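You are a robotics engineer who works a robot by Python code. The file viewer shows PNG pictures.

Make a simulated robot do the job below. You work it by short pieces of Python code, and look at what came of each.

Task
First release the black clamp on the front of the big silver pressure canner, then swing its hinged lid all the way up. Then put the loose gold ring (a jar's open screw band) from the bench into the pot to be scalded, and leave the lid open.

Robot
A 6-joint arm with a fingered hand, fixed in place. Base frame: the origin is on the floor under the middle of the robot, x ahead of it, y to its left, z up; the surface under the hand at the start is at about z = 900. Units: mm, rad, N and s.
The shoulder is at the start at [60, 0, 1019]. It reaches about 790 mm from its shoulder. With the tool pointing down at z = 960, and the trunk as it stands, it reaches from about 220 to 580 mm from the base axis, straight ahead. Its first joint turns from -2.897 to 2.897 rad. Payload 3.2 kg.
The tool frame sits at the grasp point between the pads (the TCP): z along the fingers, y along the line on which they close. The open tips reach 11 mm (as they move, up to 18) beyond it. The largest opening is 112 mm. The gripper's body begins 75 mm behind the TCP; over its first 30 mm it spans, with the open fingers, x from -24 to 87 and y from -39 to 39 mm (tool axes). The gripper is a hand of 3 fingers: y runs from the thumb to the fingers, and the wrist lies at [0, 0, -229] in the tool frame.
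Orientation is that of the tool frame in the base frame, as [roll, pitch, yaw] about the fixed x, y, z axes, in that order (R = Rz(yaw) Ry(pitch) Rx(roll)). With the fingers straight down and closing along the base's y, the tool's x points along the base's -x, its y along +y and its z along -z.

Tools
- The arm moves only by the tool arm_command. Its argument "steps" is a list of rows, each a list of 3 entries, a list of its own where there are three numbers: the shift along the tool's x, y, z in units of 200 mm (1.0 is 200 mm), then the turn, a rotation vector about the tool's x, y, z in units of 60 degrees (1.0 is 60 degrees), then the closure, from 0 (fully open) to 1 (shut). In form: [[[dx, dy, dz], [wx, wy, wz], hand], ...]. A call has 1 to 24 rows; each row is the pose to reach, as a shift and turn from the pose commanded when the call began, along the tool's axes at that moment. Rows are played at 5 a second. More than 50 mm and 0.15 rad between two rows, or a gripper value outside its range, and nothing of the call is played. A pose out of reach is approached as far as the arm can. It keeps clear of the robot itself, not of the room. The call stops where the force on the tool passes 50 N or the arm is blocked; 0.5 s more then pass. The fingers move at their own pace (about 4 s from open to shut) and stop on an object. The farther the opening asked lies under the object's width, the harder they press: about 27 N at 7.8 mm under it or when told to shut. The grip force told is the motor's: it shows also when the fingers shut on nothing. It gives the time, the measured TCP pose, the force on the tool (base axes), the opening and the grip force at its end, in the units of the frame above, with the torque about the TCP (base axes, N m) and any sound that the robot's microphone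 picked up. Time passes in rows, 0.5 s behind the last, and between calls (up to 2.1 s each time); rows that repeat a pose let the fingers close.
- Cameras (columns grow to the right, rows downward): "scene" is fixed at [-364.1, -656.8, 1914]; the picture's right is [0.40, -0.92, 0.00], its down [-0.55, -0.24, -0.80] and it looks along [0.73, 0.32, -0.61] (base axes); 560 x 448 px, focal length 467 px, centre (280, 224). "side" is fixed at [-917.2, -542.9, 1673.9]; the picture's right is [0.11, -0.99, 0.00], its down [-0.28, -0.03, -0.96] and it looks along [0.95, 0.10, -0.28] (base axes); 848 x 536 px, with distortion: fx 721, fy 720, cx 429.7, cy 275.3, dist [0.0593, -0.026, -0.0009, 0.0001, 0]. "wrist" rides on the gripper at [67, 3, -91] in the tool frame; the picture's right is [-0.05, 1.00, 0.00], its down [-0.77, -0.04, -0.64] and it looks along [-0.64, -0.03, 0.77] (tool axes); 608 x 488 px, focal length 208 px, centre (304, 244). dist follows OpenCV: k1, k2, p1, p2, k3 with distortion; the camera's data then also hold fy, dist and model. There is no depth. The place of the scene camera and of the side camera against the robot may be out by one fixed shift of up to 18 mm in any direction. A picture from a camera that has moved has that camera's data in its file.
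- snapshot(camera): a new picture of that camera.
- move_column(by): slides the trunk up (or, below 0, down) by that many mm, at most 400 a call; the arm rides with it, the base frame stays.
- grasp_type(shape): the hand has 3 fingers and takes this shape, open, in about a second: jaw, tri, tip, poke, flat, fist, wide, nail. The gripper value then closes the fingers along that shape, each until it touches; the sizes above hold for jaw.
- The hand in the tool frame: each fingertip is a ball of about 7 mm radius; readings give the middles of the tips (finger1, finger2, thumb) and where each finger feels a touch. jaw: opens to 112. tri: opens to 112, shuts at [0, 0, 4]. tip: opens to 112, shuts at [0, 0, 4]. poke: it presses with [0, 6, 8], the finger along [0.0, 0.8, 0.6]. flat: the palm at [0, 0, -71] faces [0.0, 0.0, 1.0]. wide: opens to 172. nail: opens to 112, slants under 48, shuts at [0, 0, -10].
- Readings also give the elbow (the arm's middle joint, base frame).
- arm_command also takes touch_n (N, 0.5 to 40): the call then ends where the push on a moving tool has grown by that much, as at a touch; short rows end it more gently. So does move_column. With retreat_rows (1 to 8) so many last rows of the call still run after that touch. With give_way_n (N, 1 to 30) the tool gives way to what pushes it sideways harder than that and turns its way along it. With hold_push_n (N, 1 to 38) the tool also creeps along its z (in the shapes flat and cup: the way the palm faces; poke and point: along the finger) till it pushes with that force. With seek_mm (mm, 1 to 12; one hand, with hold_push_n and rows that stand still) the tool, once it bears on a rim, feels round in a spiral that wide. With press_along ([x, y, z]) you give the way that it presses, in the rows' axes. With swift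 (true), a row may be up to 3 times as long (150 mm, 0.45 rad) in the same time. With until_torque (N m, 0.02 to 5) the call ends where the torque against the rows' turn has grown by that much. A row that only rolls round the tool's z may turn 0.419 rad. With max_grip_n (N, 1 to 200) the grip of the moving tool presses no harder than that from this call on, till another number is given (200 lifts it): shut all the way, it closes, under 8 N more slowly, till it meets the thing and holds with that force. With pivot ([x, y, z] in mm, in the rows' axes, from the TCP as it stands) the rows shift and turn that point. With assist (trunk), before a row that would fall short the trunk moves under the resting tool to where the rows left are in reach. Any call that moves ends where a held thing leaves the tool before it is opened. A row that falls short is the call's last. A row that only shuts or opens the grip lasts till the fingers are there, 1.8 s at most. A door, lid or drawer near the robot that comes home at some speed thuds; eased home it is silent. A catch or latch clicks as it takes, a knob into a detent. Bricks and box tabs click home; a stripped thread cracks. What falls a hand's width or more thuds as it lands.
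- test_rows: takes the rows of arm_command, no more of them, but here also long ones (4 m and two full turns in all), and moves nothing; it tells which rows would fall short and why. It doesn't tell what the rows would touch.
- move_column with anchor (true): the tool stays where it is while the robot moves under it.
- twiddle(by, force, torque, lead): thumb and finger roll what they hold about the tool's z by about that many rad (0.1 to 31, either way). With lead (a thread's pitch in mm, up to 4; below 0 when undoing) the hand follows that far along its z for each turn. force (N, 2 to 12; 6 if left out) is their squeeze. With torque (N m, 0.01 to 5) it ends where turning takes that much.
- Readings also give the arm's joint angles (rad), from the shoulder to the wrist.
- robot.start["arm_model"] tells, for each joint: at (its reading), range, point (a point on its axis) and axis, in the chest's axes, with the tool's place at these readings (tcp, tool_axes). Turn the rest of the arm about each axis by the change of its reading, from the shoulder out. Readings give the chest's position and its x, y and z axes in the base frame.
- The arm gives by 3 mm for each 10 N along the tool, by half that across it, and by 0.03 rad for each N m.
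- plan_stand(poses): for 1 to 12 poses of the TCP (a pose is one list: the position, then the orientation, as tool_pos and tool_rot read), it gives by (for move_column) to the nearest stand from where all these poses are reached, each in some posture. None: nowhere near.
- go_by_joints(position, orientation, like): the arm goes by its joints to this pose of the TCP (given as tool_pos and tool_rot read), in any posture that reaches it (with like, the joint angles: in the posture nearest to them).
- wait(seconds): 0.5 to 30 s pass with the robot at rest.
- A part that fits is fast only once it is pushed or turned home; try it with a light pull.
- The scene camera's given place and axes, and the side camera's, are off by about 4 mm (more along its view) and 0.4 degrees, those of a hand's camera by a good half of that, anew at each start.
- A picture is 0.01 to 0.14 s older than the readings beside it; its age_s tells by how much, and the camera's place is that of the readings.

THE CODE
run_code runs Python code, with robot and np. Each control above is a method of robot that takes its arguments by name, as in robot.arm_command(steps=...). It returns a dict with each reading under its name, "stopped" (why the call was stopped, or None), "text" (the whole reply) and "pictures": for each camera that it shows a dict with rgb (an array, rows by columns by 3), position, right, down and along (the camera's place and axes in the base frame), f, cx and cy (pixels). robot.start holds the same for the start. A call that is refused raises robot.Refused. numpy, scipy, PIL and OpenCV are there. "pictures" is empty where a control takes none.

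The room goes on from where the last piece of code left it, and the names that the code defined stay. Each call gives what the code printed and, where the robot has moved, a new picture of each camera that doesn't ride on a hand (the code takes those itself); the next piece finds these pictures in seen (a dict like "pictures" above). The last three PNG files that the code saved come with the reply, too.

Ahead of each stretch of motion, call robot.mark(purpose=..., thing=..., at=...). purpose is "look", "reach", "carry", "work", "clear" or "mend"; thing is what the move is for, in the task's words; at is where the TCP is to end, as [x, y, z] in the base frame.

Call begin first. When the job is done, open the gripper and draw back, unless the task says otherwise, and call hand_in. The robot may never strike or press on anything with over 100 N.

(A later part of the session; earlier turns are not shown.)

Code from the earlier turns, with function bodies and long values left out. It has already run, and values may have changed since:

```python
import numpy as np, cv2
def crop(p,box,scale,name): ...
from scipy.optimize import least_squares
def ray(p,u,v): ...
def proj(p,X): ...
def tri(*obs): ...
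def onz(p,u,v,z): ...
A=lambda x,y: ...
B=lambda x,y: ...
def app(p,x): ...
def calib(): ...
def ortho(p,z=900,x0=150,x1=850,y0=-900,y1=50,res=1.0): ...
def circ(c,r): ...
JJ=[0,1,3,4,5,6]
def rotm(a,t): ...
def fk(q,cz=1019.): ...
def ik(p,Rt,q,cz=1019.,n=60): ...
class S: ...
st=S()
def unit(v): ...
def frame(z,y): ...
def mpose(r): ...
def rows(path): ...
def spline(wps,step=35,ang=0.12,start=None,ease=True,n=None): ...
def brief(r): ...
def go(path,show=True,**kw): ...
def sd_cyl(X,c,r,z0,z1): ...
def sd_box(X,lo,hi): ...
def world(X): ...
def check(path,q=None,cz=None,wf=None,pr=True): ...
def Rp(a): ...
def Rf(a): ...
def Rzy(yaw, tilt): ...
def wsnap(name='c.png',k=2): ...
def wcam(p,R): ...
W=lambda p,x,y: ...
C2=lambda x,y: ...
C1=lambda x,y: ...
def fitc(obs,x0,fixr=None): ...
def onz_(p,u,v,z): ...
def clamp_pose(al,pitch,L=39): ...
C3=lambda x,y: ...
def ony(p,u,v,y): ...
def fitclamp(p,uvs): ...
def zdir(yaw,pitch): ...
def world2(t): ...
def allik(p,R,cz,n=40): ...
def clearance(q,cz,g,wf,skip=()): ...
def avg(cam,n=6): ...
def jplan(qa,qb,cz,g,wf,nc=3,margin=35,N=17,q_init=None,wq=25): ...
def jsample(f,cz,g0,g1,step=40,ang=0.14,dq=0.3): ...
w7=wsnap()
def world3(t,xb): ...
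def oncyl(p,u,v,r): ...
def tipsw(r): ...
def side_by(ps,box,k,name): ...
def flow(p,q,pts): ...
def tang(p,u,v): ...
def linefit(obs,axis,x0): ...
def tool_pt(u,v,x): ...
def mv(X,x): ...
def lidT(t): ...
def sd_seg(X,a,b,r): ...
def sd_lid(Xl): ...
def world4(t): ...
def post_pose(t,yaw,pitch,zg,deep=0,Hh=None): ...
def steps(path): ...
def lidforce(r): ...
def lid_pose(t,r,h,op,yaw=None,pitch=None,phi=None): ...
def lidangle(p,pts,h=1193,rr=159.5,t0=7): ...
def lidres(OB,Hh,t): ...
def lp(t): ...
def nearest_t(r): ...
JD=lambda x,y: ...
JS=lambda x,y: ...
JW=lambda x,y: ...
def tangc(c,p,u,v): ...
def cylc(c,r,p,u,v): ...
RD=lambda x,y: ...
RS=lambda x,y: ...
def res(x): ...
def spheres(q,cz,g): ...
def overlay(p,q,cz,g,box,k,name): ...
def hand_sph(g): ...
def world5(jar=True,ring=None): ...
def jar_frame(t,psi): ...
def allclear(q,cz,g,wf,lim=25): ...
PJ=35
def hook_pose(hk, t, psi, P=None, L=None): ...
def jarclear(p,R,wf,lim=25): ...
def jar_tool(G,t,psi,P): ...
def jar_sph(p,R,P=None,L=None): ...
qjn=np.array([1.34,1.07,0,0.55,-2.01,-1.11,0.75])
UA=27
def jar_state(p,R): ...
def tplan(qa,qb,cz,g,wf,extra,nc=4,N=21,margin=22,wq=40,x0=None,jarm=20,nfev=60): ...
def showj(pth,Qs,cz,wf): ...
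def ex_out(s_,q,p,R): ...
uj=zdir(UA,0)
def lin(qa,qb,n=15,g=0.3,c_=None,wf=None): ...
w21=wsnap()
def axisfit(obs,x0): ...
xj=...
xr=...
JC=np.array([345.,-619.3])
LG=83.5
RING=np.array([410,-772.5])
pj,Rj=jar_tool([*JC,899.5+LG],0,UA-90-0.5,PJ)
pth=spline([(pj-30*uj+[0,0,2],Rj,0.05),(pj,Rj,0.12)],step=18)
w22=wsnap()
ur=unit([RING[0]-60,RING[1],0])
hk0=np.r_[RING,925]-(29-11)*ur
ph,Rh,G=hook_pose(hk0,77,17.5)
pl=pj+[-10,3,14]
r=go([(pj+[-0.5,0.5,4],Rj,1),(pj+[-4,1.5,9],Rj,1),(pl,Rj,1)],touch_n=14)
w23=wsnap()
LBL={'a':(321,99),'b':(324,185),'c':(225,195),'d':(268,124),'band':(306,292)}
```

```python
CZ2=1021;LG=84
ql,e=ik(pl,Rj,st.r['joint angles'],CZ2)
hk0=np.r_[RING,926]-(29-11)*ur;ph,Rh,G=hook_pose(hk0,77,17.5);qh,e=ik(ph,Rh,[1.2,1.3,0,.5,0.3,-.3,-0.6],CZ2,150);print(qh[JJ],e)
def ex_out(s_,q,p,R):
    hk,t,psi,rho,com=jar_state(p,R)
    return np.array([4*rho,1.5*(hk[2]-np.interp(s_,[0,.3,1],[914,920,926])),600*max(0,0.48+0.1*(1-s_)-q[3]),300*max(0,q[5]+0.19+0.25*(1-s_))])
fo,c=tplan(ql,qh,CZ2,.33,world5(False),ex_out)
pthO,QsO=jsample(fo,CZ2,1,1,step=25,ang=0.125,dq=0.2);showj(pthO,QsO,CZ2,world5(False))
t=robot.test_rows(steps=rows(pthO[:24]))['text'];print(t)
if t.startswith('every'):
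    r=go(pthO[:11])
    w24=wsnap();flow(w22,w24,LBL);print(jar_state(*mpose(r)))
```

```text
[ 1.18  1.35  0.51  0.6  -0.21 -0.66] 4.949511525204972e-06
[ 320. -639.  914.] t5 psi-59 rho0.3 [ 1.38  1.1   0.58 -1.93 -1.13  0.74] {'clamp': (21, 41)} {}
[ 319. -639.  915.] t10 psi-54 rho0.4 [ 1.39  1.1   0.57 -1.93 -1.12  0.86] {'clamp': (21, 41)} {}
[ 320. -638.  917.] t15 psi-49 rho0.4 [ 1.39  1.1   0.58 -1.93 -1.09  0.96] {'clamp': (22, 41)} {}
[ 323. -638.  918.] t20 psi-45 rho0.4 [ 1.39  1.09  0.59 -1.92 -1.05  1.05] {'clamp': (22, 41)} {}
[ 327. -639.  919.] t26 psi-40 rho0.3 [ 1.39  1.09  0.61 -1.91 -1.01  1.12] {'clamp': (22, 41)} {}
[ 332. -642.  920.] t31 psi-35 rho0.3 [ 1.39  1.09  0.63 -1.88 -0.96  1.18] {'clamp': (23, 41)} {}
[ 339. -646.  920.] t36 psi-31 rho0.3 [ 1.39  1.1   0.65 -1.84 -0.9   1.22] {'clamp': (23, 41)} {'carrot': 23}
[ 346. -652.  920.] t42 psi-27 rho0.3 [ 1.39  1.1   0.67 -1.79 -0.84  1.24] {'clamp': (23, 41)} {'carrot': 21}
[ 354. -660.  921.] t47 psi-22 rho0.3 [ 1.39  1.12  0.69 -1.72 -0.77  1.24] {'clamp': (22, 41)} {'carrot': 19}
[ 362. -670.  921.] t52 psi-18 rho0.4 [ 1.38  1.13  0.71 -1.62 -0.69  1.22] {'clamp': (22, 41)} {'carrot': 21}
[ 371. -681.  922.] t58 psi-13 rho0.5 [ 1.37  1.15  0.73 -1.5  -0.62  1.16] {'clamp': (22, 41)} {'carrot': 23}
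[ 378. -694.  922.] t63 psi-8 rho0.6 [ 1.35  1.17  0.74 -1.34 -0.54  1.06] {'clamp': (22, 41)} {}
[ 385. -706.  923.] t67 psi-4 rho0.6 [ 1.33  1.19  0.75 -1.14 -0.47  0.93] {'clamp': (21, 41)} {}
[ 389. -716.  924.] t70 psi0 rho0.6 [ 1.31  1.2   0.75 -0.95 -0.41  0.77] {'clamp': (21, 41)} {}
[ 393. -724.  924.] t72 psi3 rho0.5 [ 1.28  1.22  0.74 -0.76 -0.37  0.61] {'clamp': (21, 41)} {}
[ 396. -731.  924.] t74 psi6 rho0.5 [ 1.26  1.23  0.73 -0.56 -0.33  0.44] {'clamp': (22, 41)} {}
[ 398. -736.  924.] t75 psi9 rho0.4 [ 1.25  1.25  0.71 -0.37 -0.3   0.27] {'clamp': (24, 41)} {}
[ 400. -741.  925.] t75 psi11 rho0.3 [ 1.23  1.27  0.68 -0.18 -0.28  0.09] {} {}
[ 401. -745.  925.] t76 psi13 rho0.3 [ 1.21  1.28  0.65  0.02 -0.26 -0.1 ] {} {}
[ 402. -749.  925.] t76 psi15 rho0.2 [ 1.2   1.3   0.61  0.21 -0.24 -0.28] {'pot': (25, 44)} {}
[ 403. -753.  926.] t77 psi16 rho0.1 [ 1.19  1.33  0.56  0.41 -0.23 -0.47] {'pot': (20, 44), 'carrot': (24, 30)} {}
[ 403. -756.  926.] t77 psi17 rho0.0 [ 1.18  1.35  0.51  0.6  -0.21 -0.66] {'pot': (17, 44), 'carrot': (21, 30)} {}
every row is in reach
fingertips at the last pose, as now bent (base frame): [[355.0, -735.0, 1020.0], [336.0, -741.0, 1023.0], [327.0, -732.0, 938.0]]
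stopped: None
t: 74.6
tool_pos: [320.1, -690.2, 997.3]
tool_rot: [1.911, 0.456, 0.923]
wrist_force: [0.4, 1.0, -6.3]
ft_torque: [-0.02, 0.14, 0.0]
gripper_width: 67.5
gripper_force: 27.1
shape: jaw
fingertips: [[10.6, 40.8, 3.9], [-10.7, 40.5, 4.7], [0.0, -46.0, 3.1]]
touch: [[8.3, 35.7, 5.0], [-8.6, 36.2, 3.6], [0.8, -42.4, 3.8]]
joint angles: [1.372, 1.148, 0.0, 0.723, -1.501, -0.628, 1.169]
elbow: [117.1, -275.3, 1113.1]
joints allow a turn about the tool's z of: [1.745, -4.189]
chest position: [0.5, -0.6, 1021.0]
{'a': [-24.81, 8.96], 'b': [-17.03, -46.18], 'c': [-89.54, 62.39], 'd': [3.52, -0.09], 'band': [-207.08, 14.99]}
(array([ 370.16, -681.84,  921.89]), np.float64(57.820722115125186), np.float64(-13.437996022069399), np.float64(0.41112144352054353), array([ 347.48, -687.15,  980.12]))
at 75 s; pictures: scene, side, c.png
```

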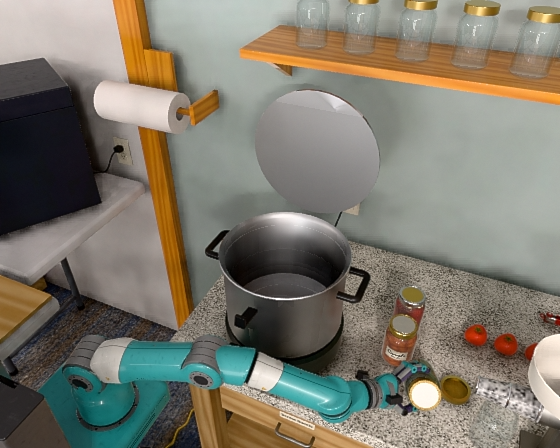

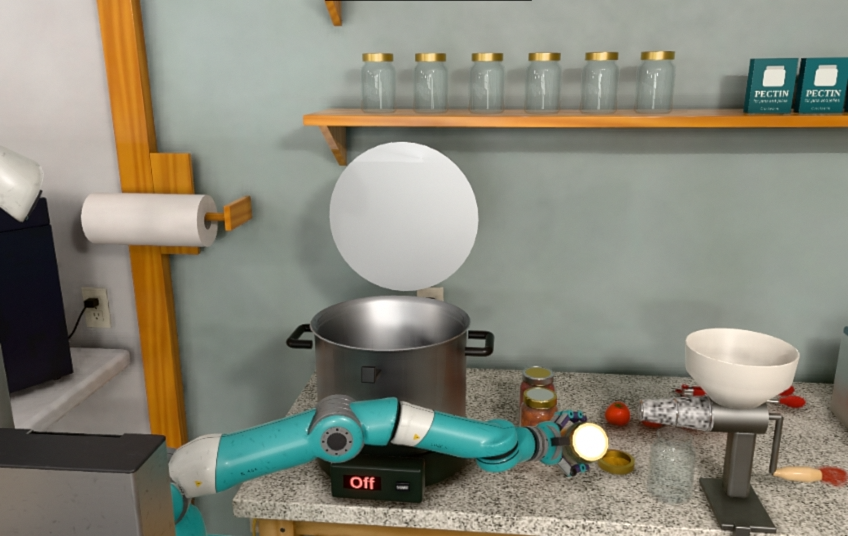

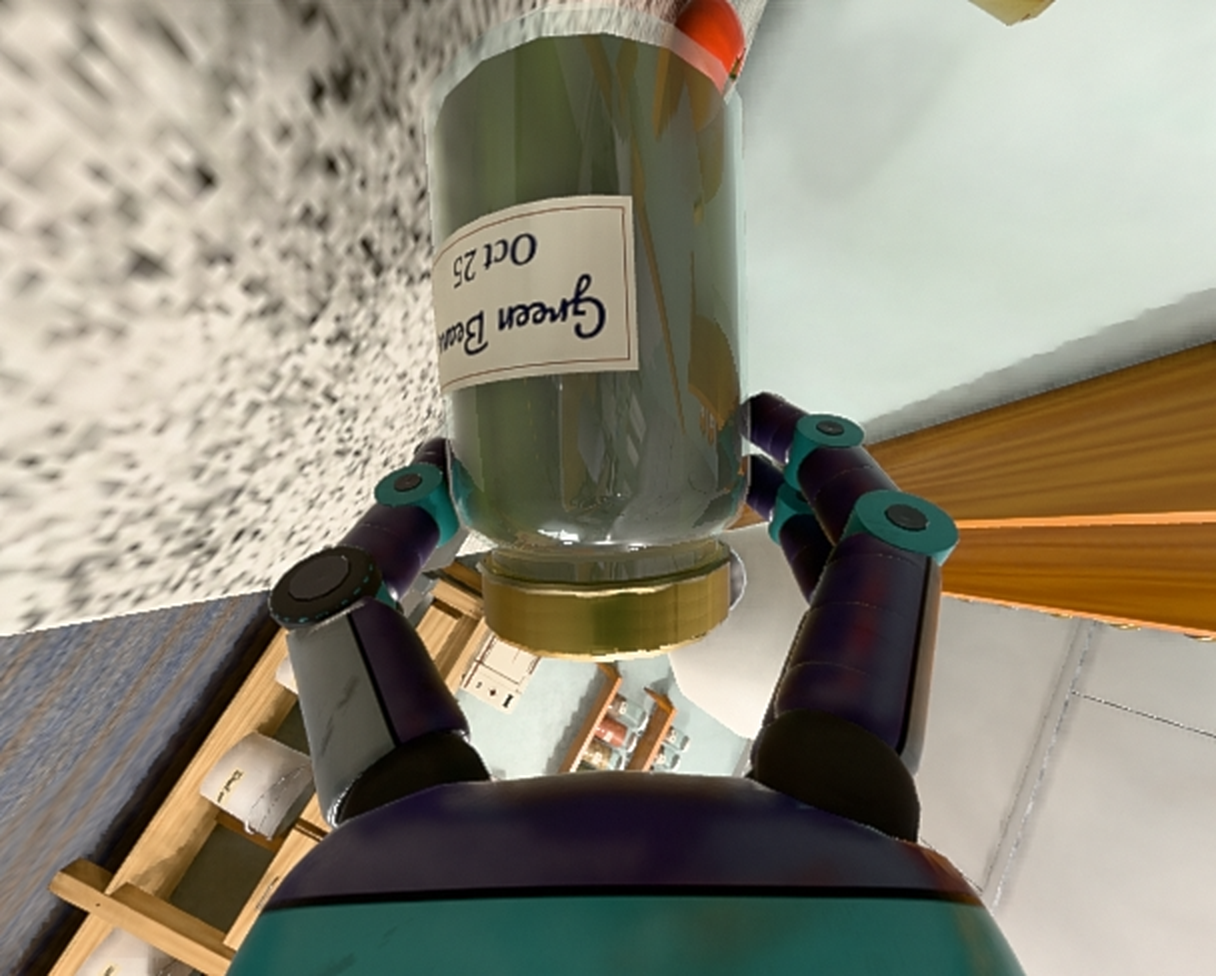

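```python
r=go(pthO[11:])
w25=wsnap();print(jar_state(*mpose(r)))
d9=avg('side',3);s9=avg('scene',3)
side_by([d9],(545,405,660,490),9,'a.png');side_by([s9],(395,355,490,430),10,'b.png')
```

```text
stopped: None
t: 77.8
tool_pos: [336.4, -731.9, 980.6]
tool_rot: [1.709, 0.185, 0.319]
wrist_force: [0.4, -0.4, -6.6]
ft_torque: [0.06, 0.17, -0.01]
gripper_width: 66.8
gripper_force: 27.0
shape: jaw
fingertips: [[10.6, 40.8, 3.9], [-9.5, 40.0, 3.5], [0.0, -46.0, 3.1]]
touch: [[8.8, 36.1, 5.4], [-8.6, 35.5, 4.7], [-0.3, -42.2, 2.8]]
joint angles: [1.183, 1.328, 0.0, 0.546, 0.564, -0.223, -0.616]
elbow: [170.5, -274.1, 1057.0]
joints allow a turn about the tool's z of: [3.665, -2.443]
chest position: [0.5, -0.6, 1021.1]
(array([ 402.33, -756.02,  925.33]), np.float64(76.79984846083238), np.float64(17.494274047095416), np.float64(-0.31035777617351623), array([ 365.41, -744.44,  973.21]))
at 78 s; pictures: scene, side, c.png, a.png, b.png
```

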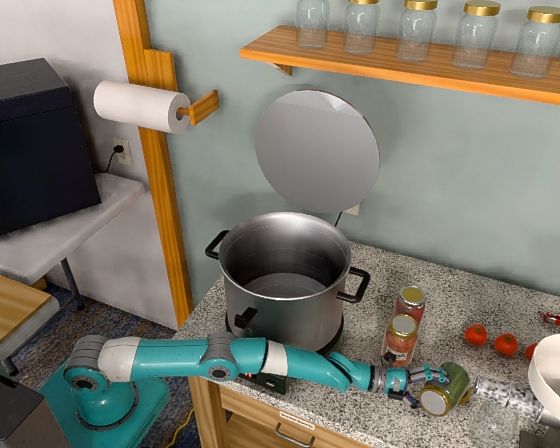

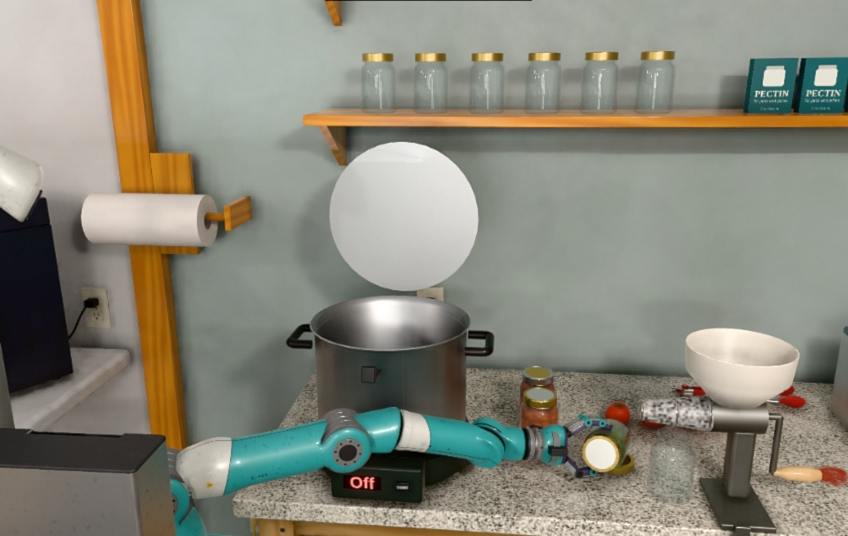

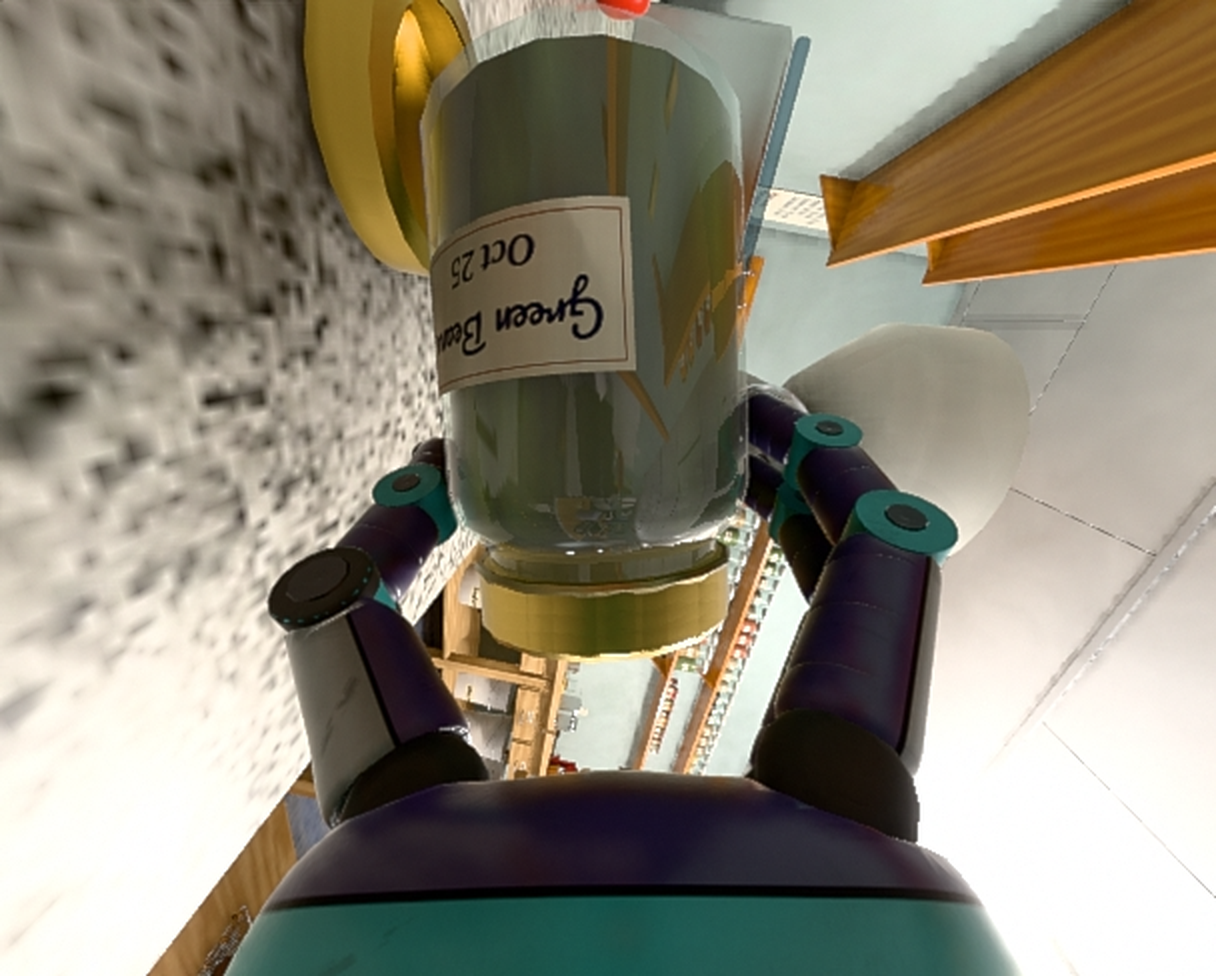

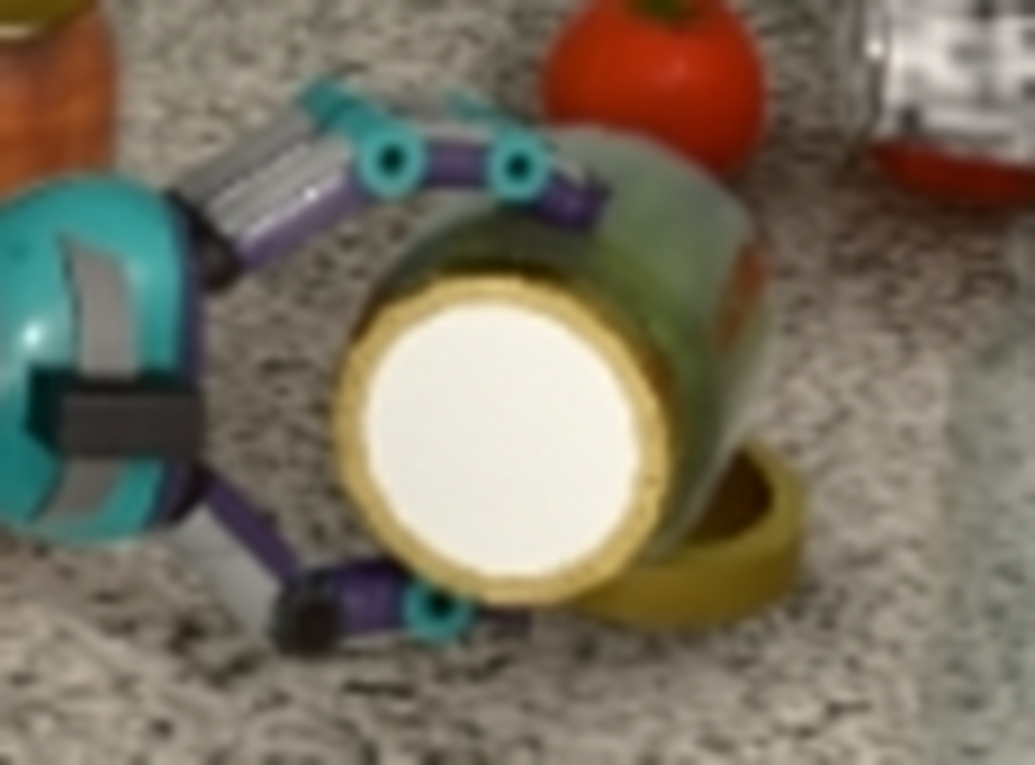

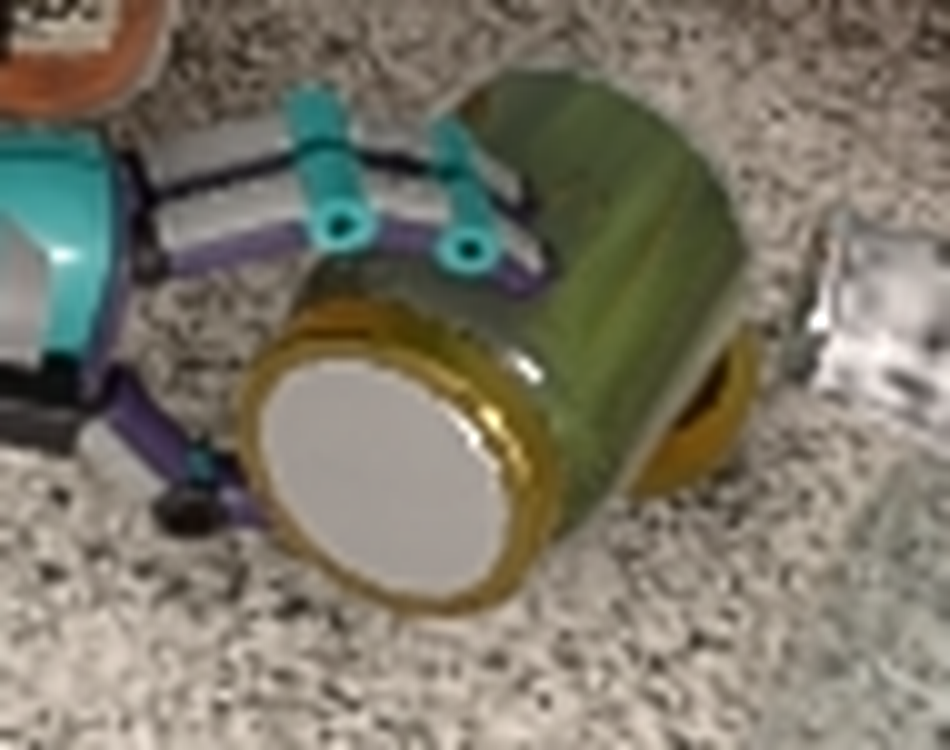

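```python
topo=[(376,5),(368,60),(374,130),(392,205),(415,258)];topi=[(412,0),(396,40),(392,95),(402,165),(420,225),(440,5),(462,35)];bot=[(306,20),(312,110),(335,190),(365,245),(395,270)]
def res(x):
    f_=lambda pts,z,rr:[np.linalg.norm(onz_(*W(w25,*a),z)[:2]-x[:2])-rr for a in pts]
    return f_(topo,x[2],36)+f_(topi,x[2],x[3])+f_(bot,x[2]-x[4],36)+[(x[2]-x[4]-899.5)]
o=least_squares(res,[410,-773,915,29,15]);print(o.x,o.fun.round(1))
print(w25['position'],wcam(*mpose(st.r))['position'])
RING2=o.x[:2]
hkA=np.r_[RING,915]-(29-12.5)*ur;pA,RA,G=hook_pose(hkA,76.5,17.5);qA,e=ik(pA,RA,qh,CZ2,150);print(qA[JJ],e,allclear(qA,CZ2,.33,world5(False)),np.linalg.norm(hkA[:2]-RING2))
print(robot.test_rows(steps=rows([(pA+[0,0,5],RA,1),(pA,RA,1),(pA+[0,0,-4],RA,1)]))['text'])
dr=unit([-0.52,0.855,0])
hkB=hkA+50*dr
def ex_b(s_,q,p,R):
    hk,t,psi,rho,com=jar_state(p,R);e_=hk-(hkA+s_*(hkB-hkA))
    return np.r_[4*rho,e_*[1,1,8],600*max(0,0.47-q[3]),300*max(0,q[5]+0.2+0.15*s_),1.0*(t-(76.5-10*s_))]
fb,c=tplan(qA,None,CZ2,.33,world5(False),ex_b,nc=3,N=11,wq=25)
pthB,QsB=jsample(fb,CZ2,1,1,step=9,ang=0.05,dq=0.12);showj(pthB,QsB,CZ2,world5(False))
```

```text
[ 409.57 -769.66  915.24   28.21   14.61] [-0.2  1.   0.7  0.4  1.   0.2 -0.  -0.1 -1.1 -0.1 -0.2  1.3 -0.5 -0.3 -0.2  0.2  0.4  1.1]
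[ 372.  -623.1  983.3] [ 373.51 -625.16  983.52]
[ 1.18  1.4   0.44  0.68 -0.19 -0.76] 1.1702035615600322e-05 {'pot': (17, 44), 'ctrl': (20, 45), 'bench': (17, 13), 'carrot': (20, 30)} 13.75501236930106
every row is in reach
fingertips at the last pose, as now bent (base frame): [[356.0, -736.0, 1003.0], [337.0, -742.0, 1007.0], [327.0, -732.0, 922.0]]
[ 402. -756.  915.] t76 psi17 rho0.1 [ 1.19  1.38  0.48  0.56 -0.2  -0.65] {'pot': (19, 44), 'bench': (18, 13), 'carrot': (23, 30)} {}
[ 400. -754.  915.] t75 psi16 rho0.2 [ 1.19  1.35  0.53  0.44 -0.2  -0.54] {'pot': (21, 44), 'bench': (19, 13)} {}
[ 399. -751.  915.] t75 psi15 rho0.2 [ 1.2   1.33  0.57  0.32 -0.21 -0.43] {'pot': (24, 44), 'bench': (20, 13)} {}
[ 397. -749.  915.] t74 psi15 rho0.3 [ 1.2   1.31  0.61  0.2  -0.22 -0.32] {'bench': (20, 13)} {}
[ 396. -746.  915.] t74 psi14 rho0.3 [ 1.21  1.29  0.64  0.09 -0.23 -0.21] {'bench': (21, 13)} {}
[ 394. -743.  915.] t73 psi13 rho0.3 [ 1.22  1.27  0.67 -0.03 -0.25 -0.09] {'bench': (22, 13)} {}
[ 393. -740.  915.] t73 psi11 rho0.3 [ 1.23  1.26  0.7  -0.15 -0.26  0.02] {'bench': (22, 13)} {}
[ 391. -737.  915.] t73 psi10 rho0.2 [ 1.24  1.25  0.72 -0.27 -0.28  0.14] {'clamp': (23, 41), 'bench': (23, 13)} {}
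[ 390. -735.  915.] t72 psi9 rho0.2 [ 1.25  1.24  0.74 -0.39 -0.3   0.25] {'clamp': (22, 41), 'bench': (23, 13)} {}
[ 387. -732.  915.] t72 psi7 rho0.2 [ 1.27  1.23  0.75 -0.51 -0.32  0.37] {'clamp': (21, 41), 'bench': (23, 13)} {}
[ 385. -728.  915.] t72 psi6 rho0.2 [ 1.28  1.22  0.76 -0.63 -0.35  0.49] {'clamp': (21, 41), 'bench': (24, 13)} {}
[ 382. -724.  915.] t71 psi4 rho0.2 [ 1.3   1.21  0.77 -0.75 -0.39  0.6 ] {'clamp': (22, 41), 'bench': (25, 13)} {}
[ 379. -718.  915.] t70 psi1 rho0.1 [ 1.32  1.2   0.79 -0.87 -0.43  0.71] {'clamp': (21, 41)} {}
at 78 s; pictures: scene, side
```

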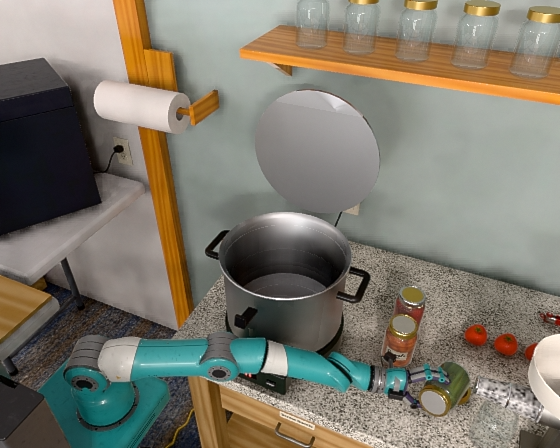

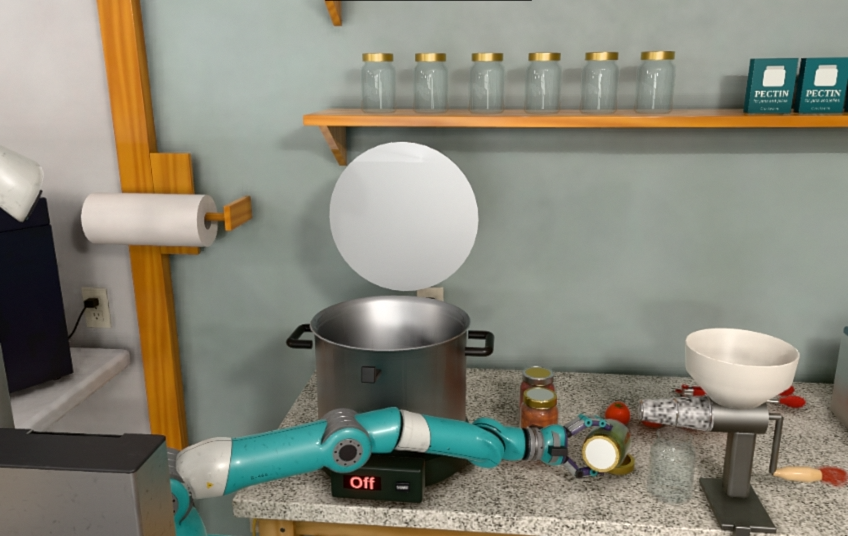

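```python
robot.mark(purpose='work',thing='gold ring',at=[240,-575,1000])
pth=[(pA+[0,0,dz],RA,1) for dz in(7,4,2,0.5,-1,-2.5,-4,-5.5)]
r=go(pth,touch_n=2.5)
w26=wsnap();print(jar_state(*mpose(r)))
```

```text
stopped: stopped in row 6: the force on the tool changed by as much as was asked; the commanded pose now lies on the row's line, as far along as the tool got
t: 79.6
tool_pos: [336.3, -732.6, 972.2]
tool_rot: [1.711, 0.183, 0.319]
wrist_force: [0.2, -0.2, -5.4]
ft_torque: [0.03, 0.03, -0.01]
gripper_width: 66.9
gripper_force: 27.0
shape: jaw
fingertips: [[10.6, 40.8, 3.9], [-9.5, 40.0, 3.5], [0.0, -46.0, 3.1]]
touch: [[9.1, 35.9, 5.1], [-9.6, 36.1, 4.2], [0.2, -41.9, 3.1]]
joint angles: [1.183, 1.365, 0.0, 0.503, 0.586, -0.213, -0.646]
elbow: [170.7, -275.3, 1048.5]
joints allow a turn about the tool's z of: [3.665, -2.443]
chest position: [0.5, -0.5, 1021.0]
stopped in row 6: the force on the tool changed by as much as was asked; the commanded pose now lies on the row's line, as far along as the tool got
(array([ 402.25, -756.71,  916.95]), np.float64(76.82694010937728), np.float64(17.515055942211717), np.float64(-0.46875268370435025), array([ 365.32, -745.13,  964.81]))
at 80 s; pictures: scene, side, c.png
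```

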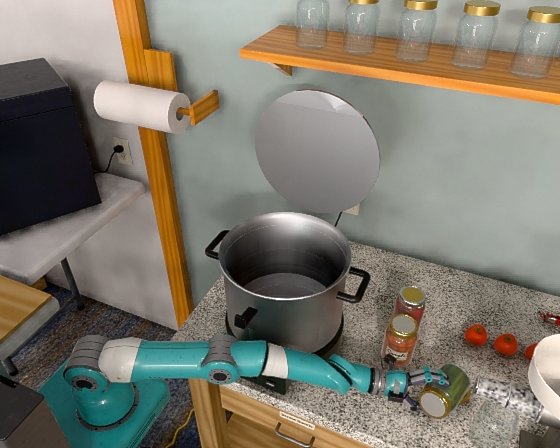

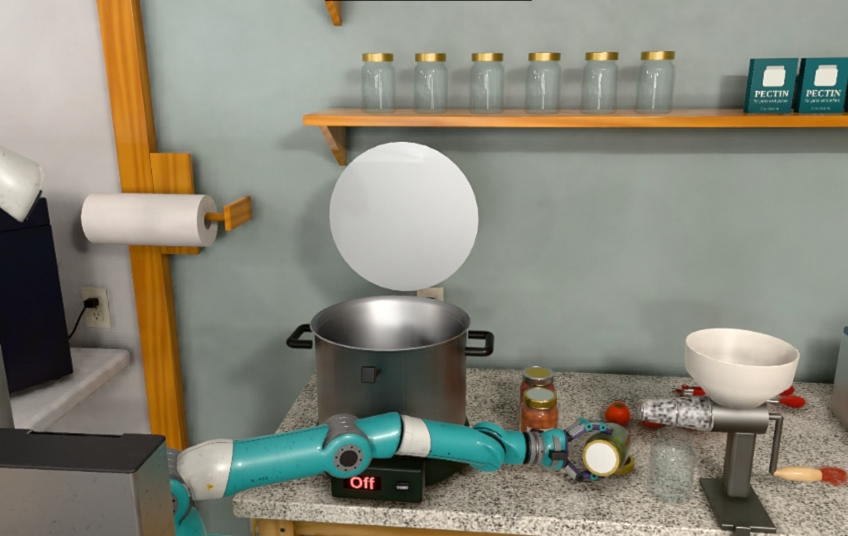

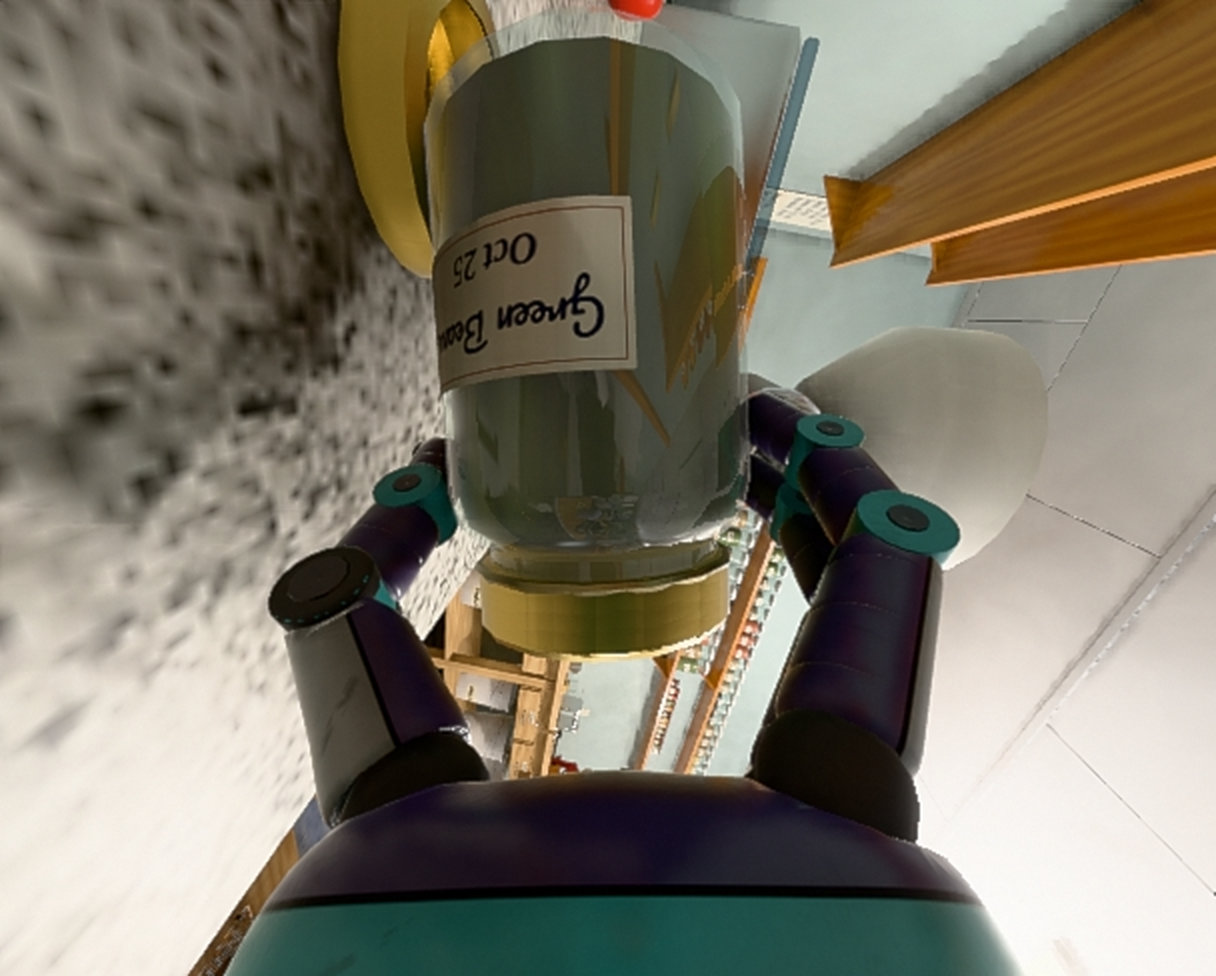

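```python
pth=[(p+[0,0,0.3],R,g) for p,R,g in pthB]
pth=[pth[i] for i in(0,2,4,6,8,10,11,12)]
print(steps(pth))
r=go(pth,touch_n=9)
w27=wsnap();print(jar_state(*mpose(r)))
d9=avg('side',3);s9=avg('scene',3)
side_by([d9],(535,405,650,490),9,'a.png');side_by([s9],(385,355,480,430),10,'b.png')
```

```text
(np.float64(5.359515904772437), np.float64(0.05754298924505064))
stopped: None
t: 81.6
tool_pos: [314.6, -713.1, 979.0]
tool_rot: [1.772, 0.289, 0.616]
wrist_force: [0.0, -0.1, -7.1]
ft_torque: [0.05, 0.17, 0.03]
gripper_width: 66.8
gripper_force: 26.7
shape: jaw
fingertips: [[10.6, 40.8, 3.9], [-9.5, 40.0, 3.5], [0.0, -46.0, 3.1]]
touch: [[10.0, 35.9, 5.6], [-8.5, 35.8, 4.1], [-0.6, -42.6, 3.1]]
joint angles: [1.318, 1.187, 0.0, 0.812, -0.836, -0.433, 0.663]
elbow: [128.9, -277.9, 1102.2]
joints allow a turn about the tool's z of: [2.269, -3.665]
chest position: [0.3, -0.6, 1021.0]
(array([ 378.35, -718.  ,  915.71]), np.float64(69.91977695444464), np.float64(1.3224400884500938), np.float64(0.3751847479588907), array([ 344.85, -717.15,  967.93]))
at 82 s; pictures: scene, side, c.png, a.png, b.png
```

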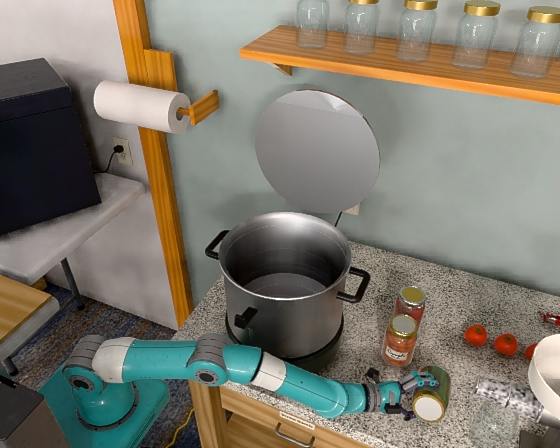

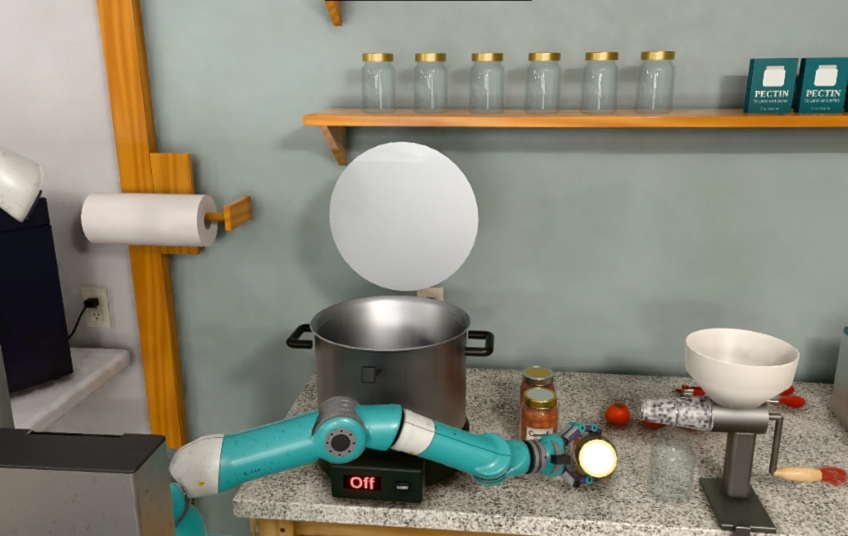

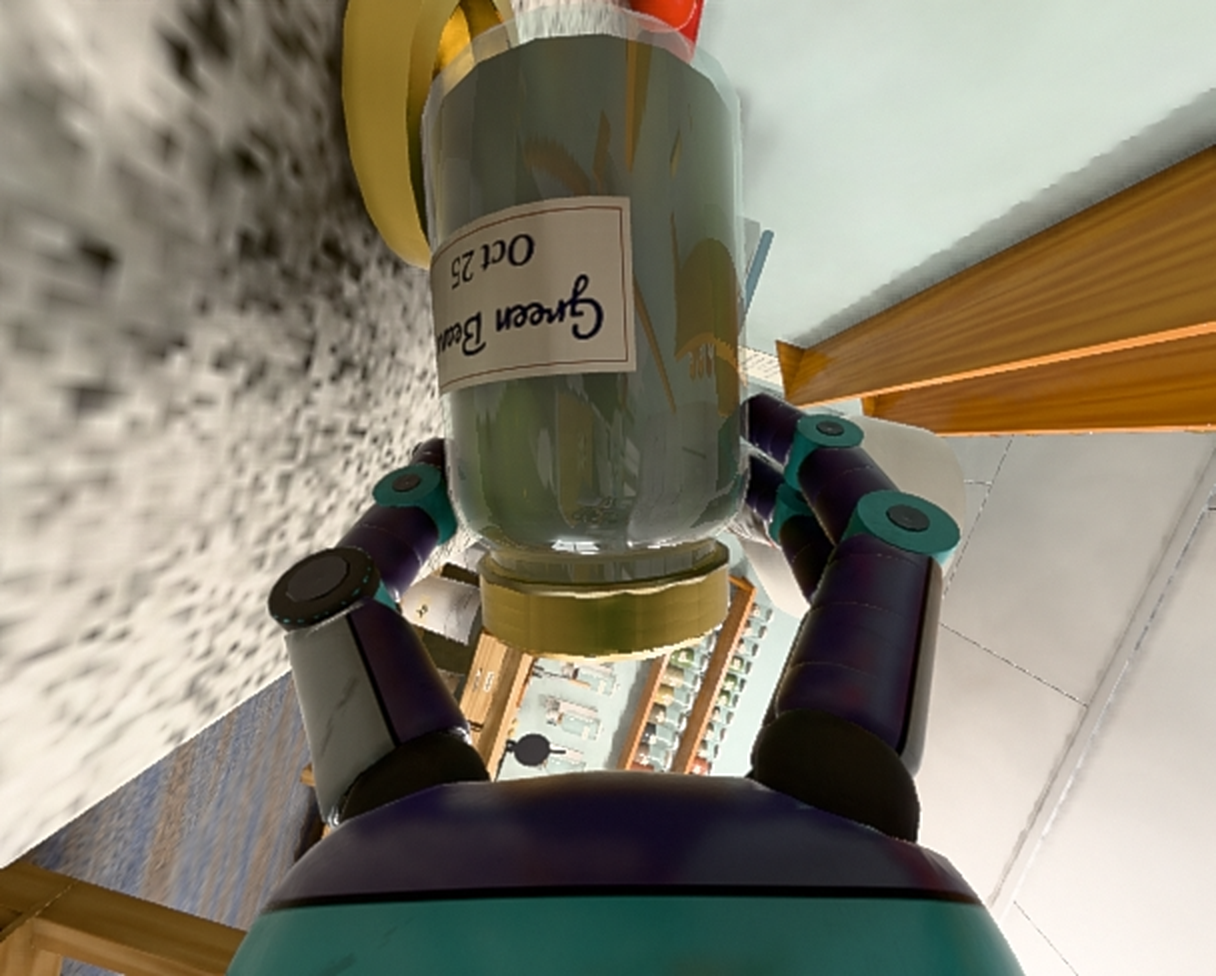

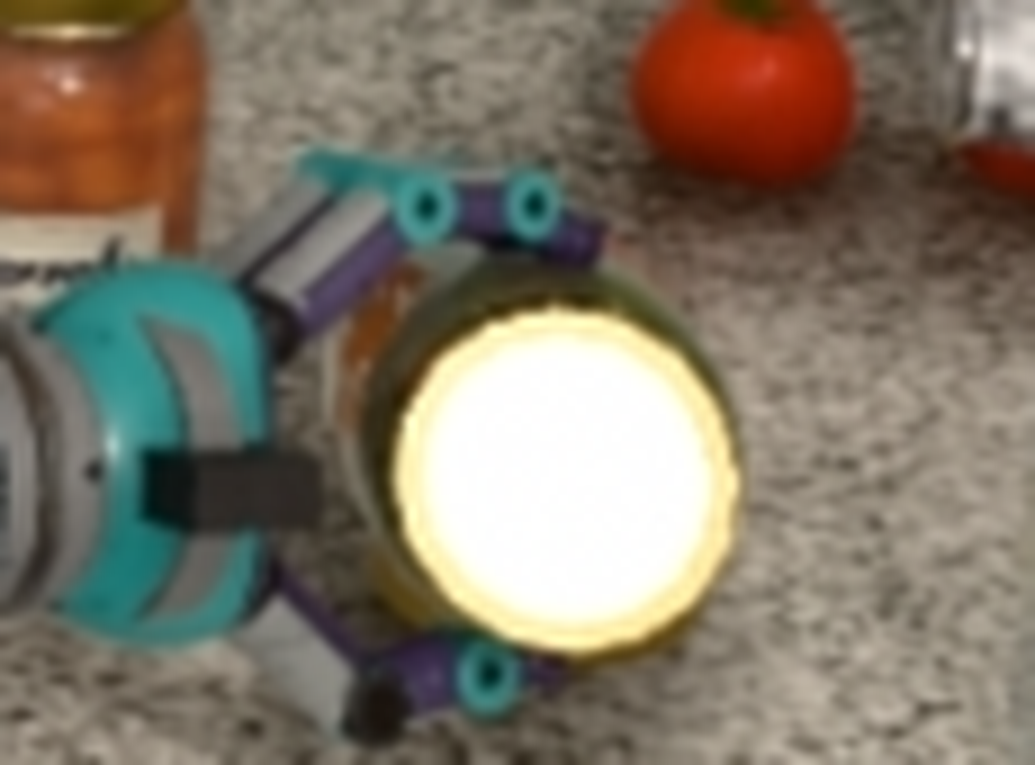

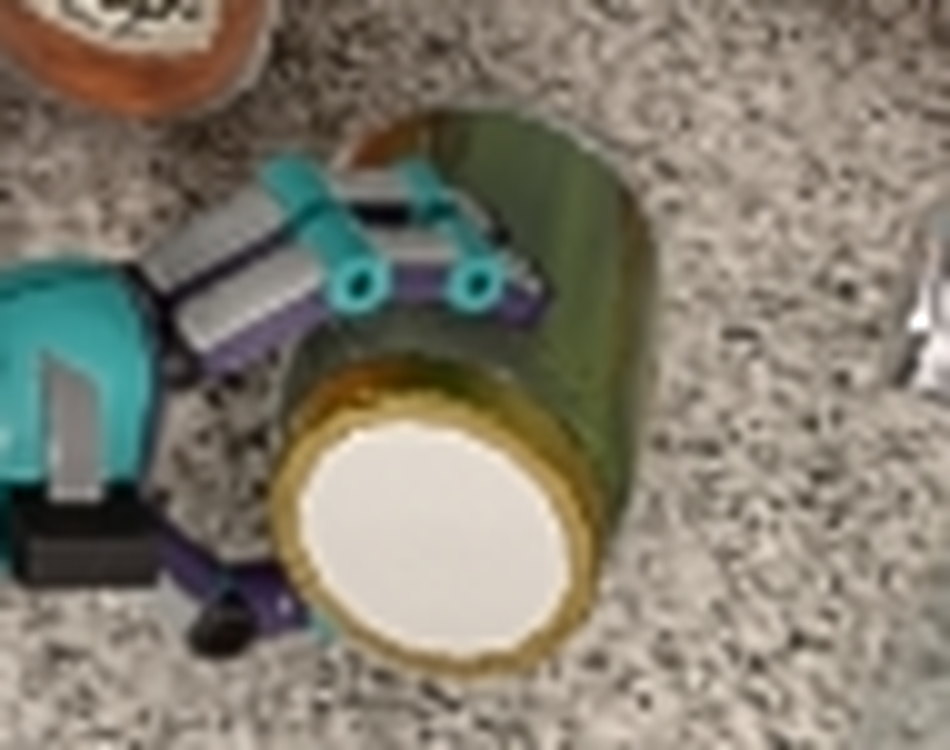

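```python
def ring_pose(c,ua,P,z=912.5,roll=0):
    p,R=jar_tool([c[0],c[1],z],0,ua-90,P);Q=rotm(zdir(ua,0),np.radians(roll));G=np.array([c[0],c[1],z]);return G+Q@(p-G),Q@R
for c in([275,-540],[265,-520],[262,-500]):
  for P in(55,62,70):
    best=[]
    for cz_ in(1021,1106):
      for ua in(-10,0,10,20,30):
        p,R=ring_pose(c,ua,P);D=np.linalg.norm(p-229*R[:,2]-[60,0,cz_])
        if D>555: continue
        q,e=ik(p,R,qjn,cz_,100)
        if e<1e-3: best.append((clearance(q,cz_,0.15,world5(),skip=('bench',)),cz_,ua,round(D),q[JJ]))
    best.sort(key=lambda b:-b[0][0]);print(c,P,[b for b in best if b[1]==1021][:1],[b for b in best if b[1]==1106][:1])
```

```text
[275, -540] 55 [((29, 'jar', 12), 1021, 0, 552, array([ 1.42,  1.14,  0.6 , -2.04, -1.61,  0.5 ]))] [((27, 'clamp', 43), 1106, 20, 502, array([ 1.39,  1.03,  1.17, -2.12, -0.9 ,  0.23]))]
[275, -540] 62 [((16, 'clamp', 43), 1021, 10, 541, array([ 1.37,  1.02,  0.79, -2.25, -1.4 ,  0.62]))] [((15, 'clamp', 43), 1106, 20, 515, array([ 1.35,  1.05,  1.06, -2.32, -0.97,  0.48]))]
[275, -540] 70 [((1, 'clamp', 43), 1021, 10, 555, array([ 1.32,  1.11,  0.55, -2.34, -1.6 ,  0.85]))] [((0, 'clamp', 42), 1106, 20, 532, array([ 1.3 ,  1.11,  0.89, -2.49, -1.13,  0.75]))]
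[265, -520] 55 [((36, 'clamp', 41), 1021, -10, 554, array([ 1.44,  1.16,  0.56, -1.98, -1.77,  0.43]))] [((30, 'plate', 6), 1106, 10, 502, array([ 1.42,  1.03,  1.17, -2.09, -1.04,  0.11]))]
[265, -520] 62 [((23, 'clamp', 43), 1021, 0, 538, array([ 1.39,  1.  ,  0.83, -2.2 , -1.49,  0.47]))] [((25, 'clamp', 43), 1106, 10, 511, array([ 1.38,  1.03,  1.1 , -2.27, -1.06,  0.31]))]
[265, -520] 70 [((4, 'clamp', 43), 1021, 0, 546, array([ 1.33,  1.03,  0.71, -2.32, -1.58,  0.63]))] [((10, 'clamp', 43), 1106, 10, 522, array([ 1.33,  1.06,  0.99, -2.44, -1.15,  0.53]))]
[262, -500] 55 [((30, 'plate', 6), 1021, -10, 534, array([ 1.44,  1.01,  0.87, -2.04, -1.6 ,  0.27]))] [((25, 'clamp', 41), 1106, -10, 528, array([ 1.44,  1.14,  0.94, -2.08, -1.4 ,  0.06]))]
[262, -500] 62 [((23, 'clamp', 43), 1021, -10, 536, array([ 1.39,  0.99,  0.84, -2.17, -1.59,  0.35]))] [((23, 'plate', 6), 1106, 0, 509, array([ 1.39,  1.02,  1.12, -2.24, -1.16,  0.17]))]
[262, -500] 70 [((3, 'clamp', 43), 1021, -10, 540, array([ 1.33,  0.99,  0.8 , -2.31, -1.6 ,  0.46]))] [((14, 'clamp', 44), 1106, 10, 502, array([ 1.32,  0.97,  1.17, -2.45, -1.04,  0.46]))]
at 82 s; pictures: none, as the robot has not moved
```

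```python
qB,e=ik(st.p,st.R,st.r['joint angles'],CZ2);hkB=jar_state(st.p,st.R)[0];hkC=np.array([259,-512,913.5])
def ex_c(s_,q,p,R):
    hk,t,psi,rho,com=jar_state(p,R);tg=hkB+s_*(hkC-hkB);tg[2]=np.interp(s_,[0,.2,1],[hkB[2],914,913.5])
    return np.r_[4*rho,(hk-tg)*[1,1,10]*(3 if s_==1 else 1),600*max(0,0.55-q[3]),300*max(0,q[5]+0.4),1.5*(t-np.interp(s_,[0,.6,1],[70,52,46]))]
fc,c=tplan(qB,None,CZ2,.33,world5(False),ex_c,nc=5,N=17,wq=25,margin=25)
pthC,QsC=jsample(fc,CZ2,1,1,step=14,ang=0.07,dq=0.12);showj(pthC,QsC,CZ2,world5(False))
print(robot.test_rows(steps=rows(pthC[:24]))['text'])
```

```text
[ 371. -706.  915.] t70 psi-3 rho0.5 [ 1.35  1.17  0.84 -0.94 -0.53  0.78] {'clamp': (23, 41)} {}
[ 364. -693.  914.] t68 psi-6 rho0.5 [ 1.38  1.14  0.89 -1.01 -0.61  0.83] {'clamp': (23, 41)} {}
[ 356. -679.  914.] t66 psi-9 rho0.3 [ 1.4   1.1   0.95 -1.07 -0.66  0.85] {'clamp': (24, 41)} {}
[ 348. -665.  914.] t63 psi-12 rho0.1 [ 1.42  1.05  1.02 -1.12 -0.7   0.85] {} {}
[ 340. -651.  914.] t61 psi-14 rho-0.1 [ 1.43  1.    1.09 -1.14 -0.74  0.83] {} {}
[ 332. -638.  914.] t59 psi-15 rho-0.1 [ 1.44  0.95  1.17 -1.15 -0.76  0.8 ] {} {}
[ 325. -625.  914.] t57 psi-17 rho-0.1 [ 1.45  0.91  1.24 -1.16 -0.79  0.76] {} {}
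[ 317. -613.  914.] t55 psi-18 rho-0.0 [ 1.47  0.87  1.3  -1.16 -0.82  0.72] {} {}
[ 310. -600.  914.] t54 psi-19 rho0.1 [ 1.48  0.83  1.37 -1.16 -0.84  0.69] {} {}
[ 303. -588.  914.] t53 psi-21 rho0.1 [ 1.49  0.79  1.43 -1.16 -0.87  0.65] {} {}
[ 296. -575.  914.] t51 psi-22 rho0.2 [ 1.51  0.76  1.48 -1.16 -0.89  0.62] {} {}
[ 288. -563.  914.] t50 psi-24 rho0.1 [ 1.52  0.73  1.53 -1.17 -0.92  0.6 ] {} {}
[ 281. -550.  914.] t49 psi-25 rho-0.0 [ 1.54  0.7   1.58 -1.19 -0.95  0.58] {} {}
[ 274. -538.  914.] t48 psi-26 rho-0.2 [ 1.56  0.67  1.62 -1.2  -0.98  0.57] {} {}
[ 266. -526.  914.] t48 psi-28 rho-0.3 [ 1.57  0.64  1.67 -1.22 -1.01  0.56] {} {}
[ 260. -513.  913.] t48 psi-29 rho-0.3 [ 1.59  0.62  1.71 -1.22 -1.05  0.54] {} {}
every row is in reach
fingertips at the last pose, as now bent (base frame): [[254.0, -510.0, 1019.0], [250.0, -526.0, 1030.0], [200.0, -545.0, 962.0]]
at 82 s; pictures: scene, side
```

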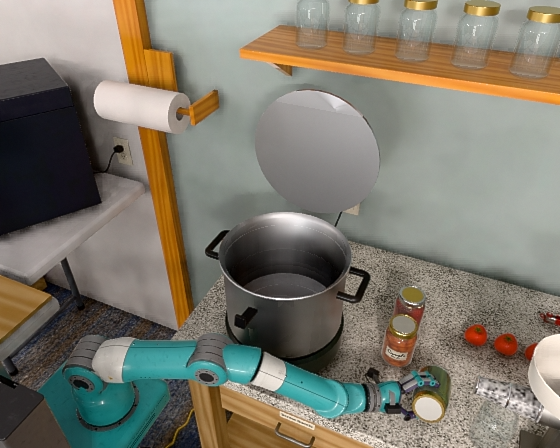

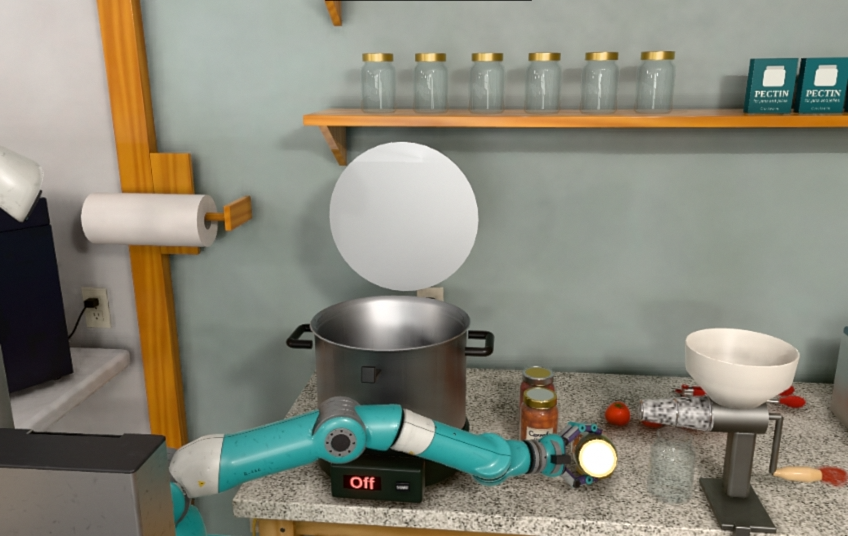

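```python
wg=np.ones(22);wg[[0,-1]]=0.4;wg[[1,-2]]=0.75;us=np.cumsum(wg)/wg.sum()
pth=[(*fk(fc(min(u,1)),CZ2)[:2],1) for u in us]
robot.mark(purpose='work',thing='gold ring',at=[float(v) for v in pth[-1][0].round()])
r=go(pth)
w28=wsnap();print(jar_state(*mpose(r)))
```

```text
stopped: None
t: 86.8
tool_pos: [224.5, -530.2, 997.0]
tool_rot: [2.062, 0.584, 1.273]
wrist_force: [0.0, -0.4, -1.9]
ft_torque: [-0.05, -0.21, -0.04]
gripper_width: 67.6
gripper_force: 26.7
shape: jaw
fingertips: [[10.1, 40.4, 3.4], [-10.0, 42.4, 4.1], [0.7, -43.7, 4.0]]
touch: [[9.7, 36.2, 5.0], [-8.8, 37.7, 3.9], [0.0, -40.9, 3.5]]
joint angles: [1.595, 0.621, 0.0, 1.7, -1.23, -1.047, 0.553]
elbow: [54.9, -200.2, 1241.3]
joints allow a turn about the tool's z of: [2.443, -3.491]
chest position: [0.3, -0.1, 1021.1]
(array([ 258.62, -514.65,  913.51]), np.float64(47.361235443476644), np.float64(-29.18335709936752), np.float64(-0.3492708534834353), array([ 246.77, -521.36,  975.11]))
at 87 s; pictures: scene, side, c.png
```

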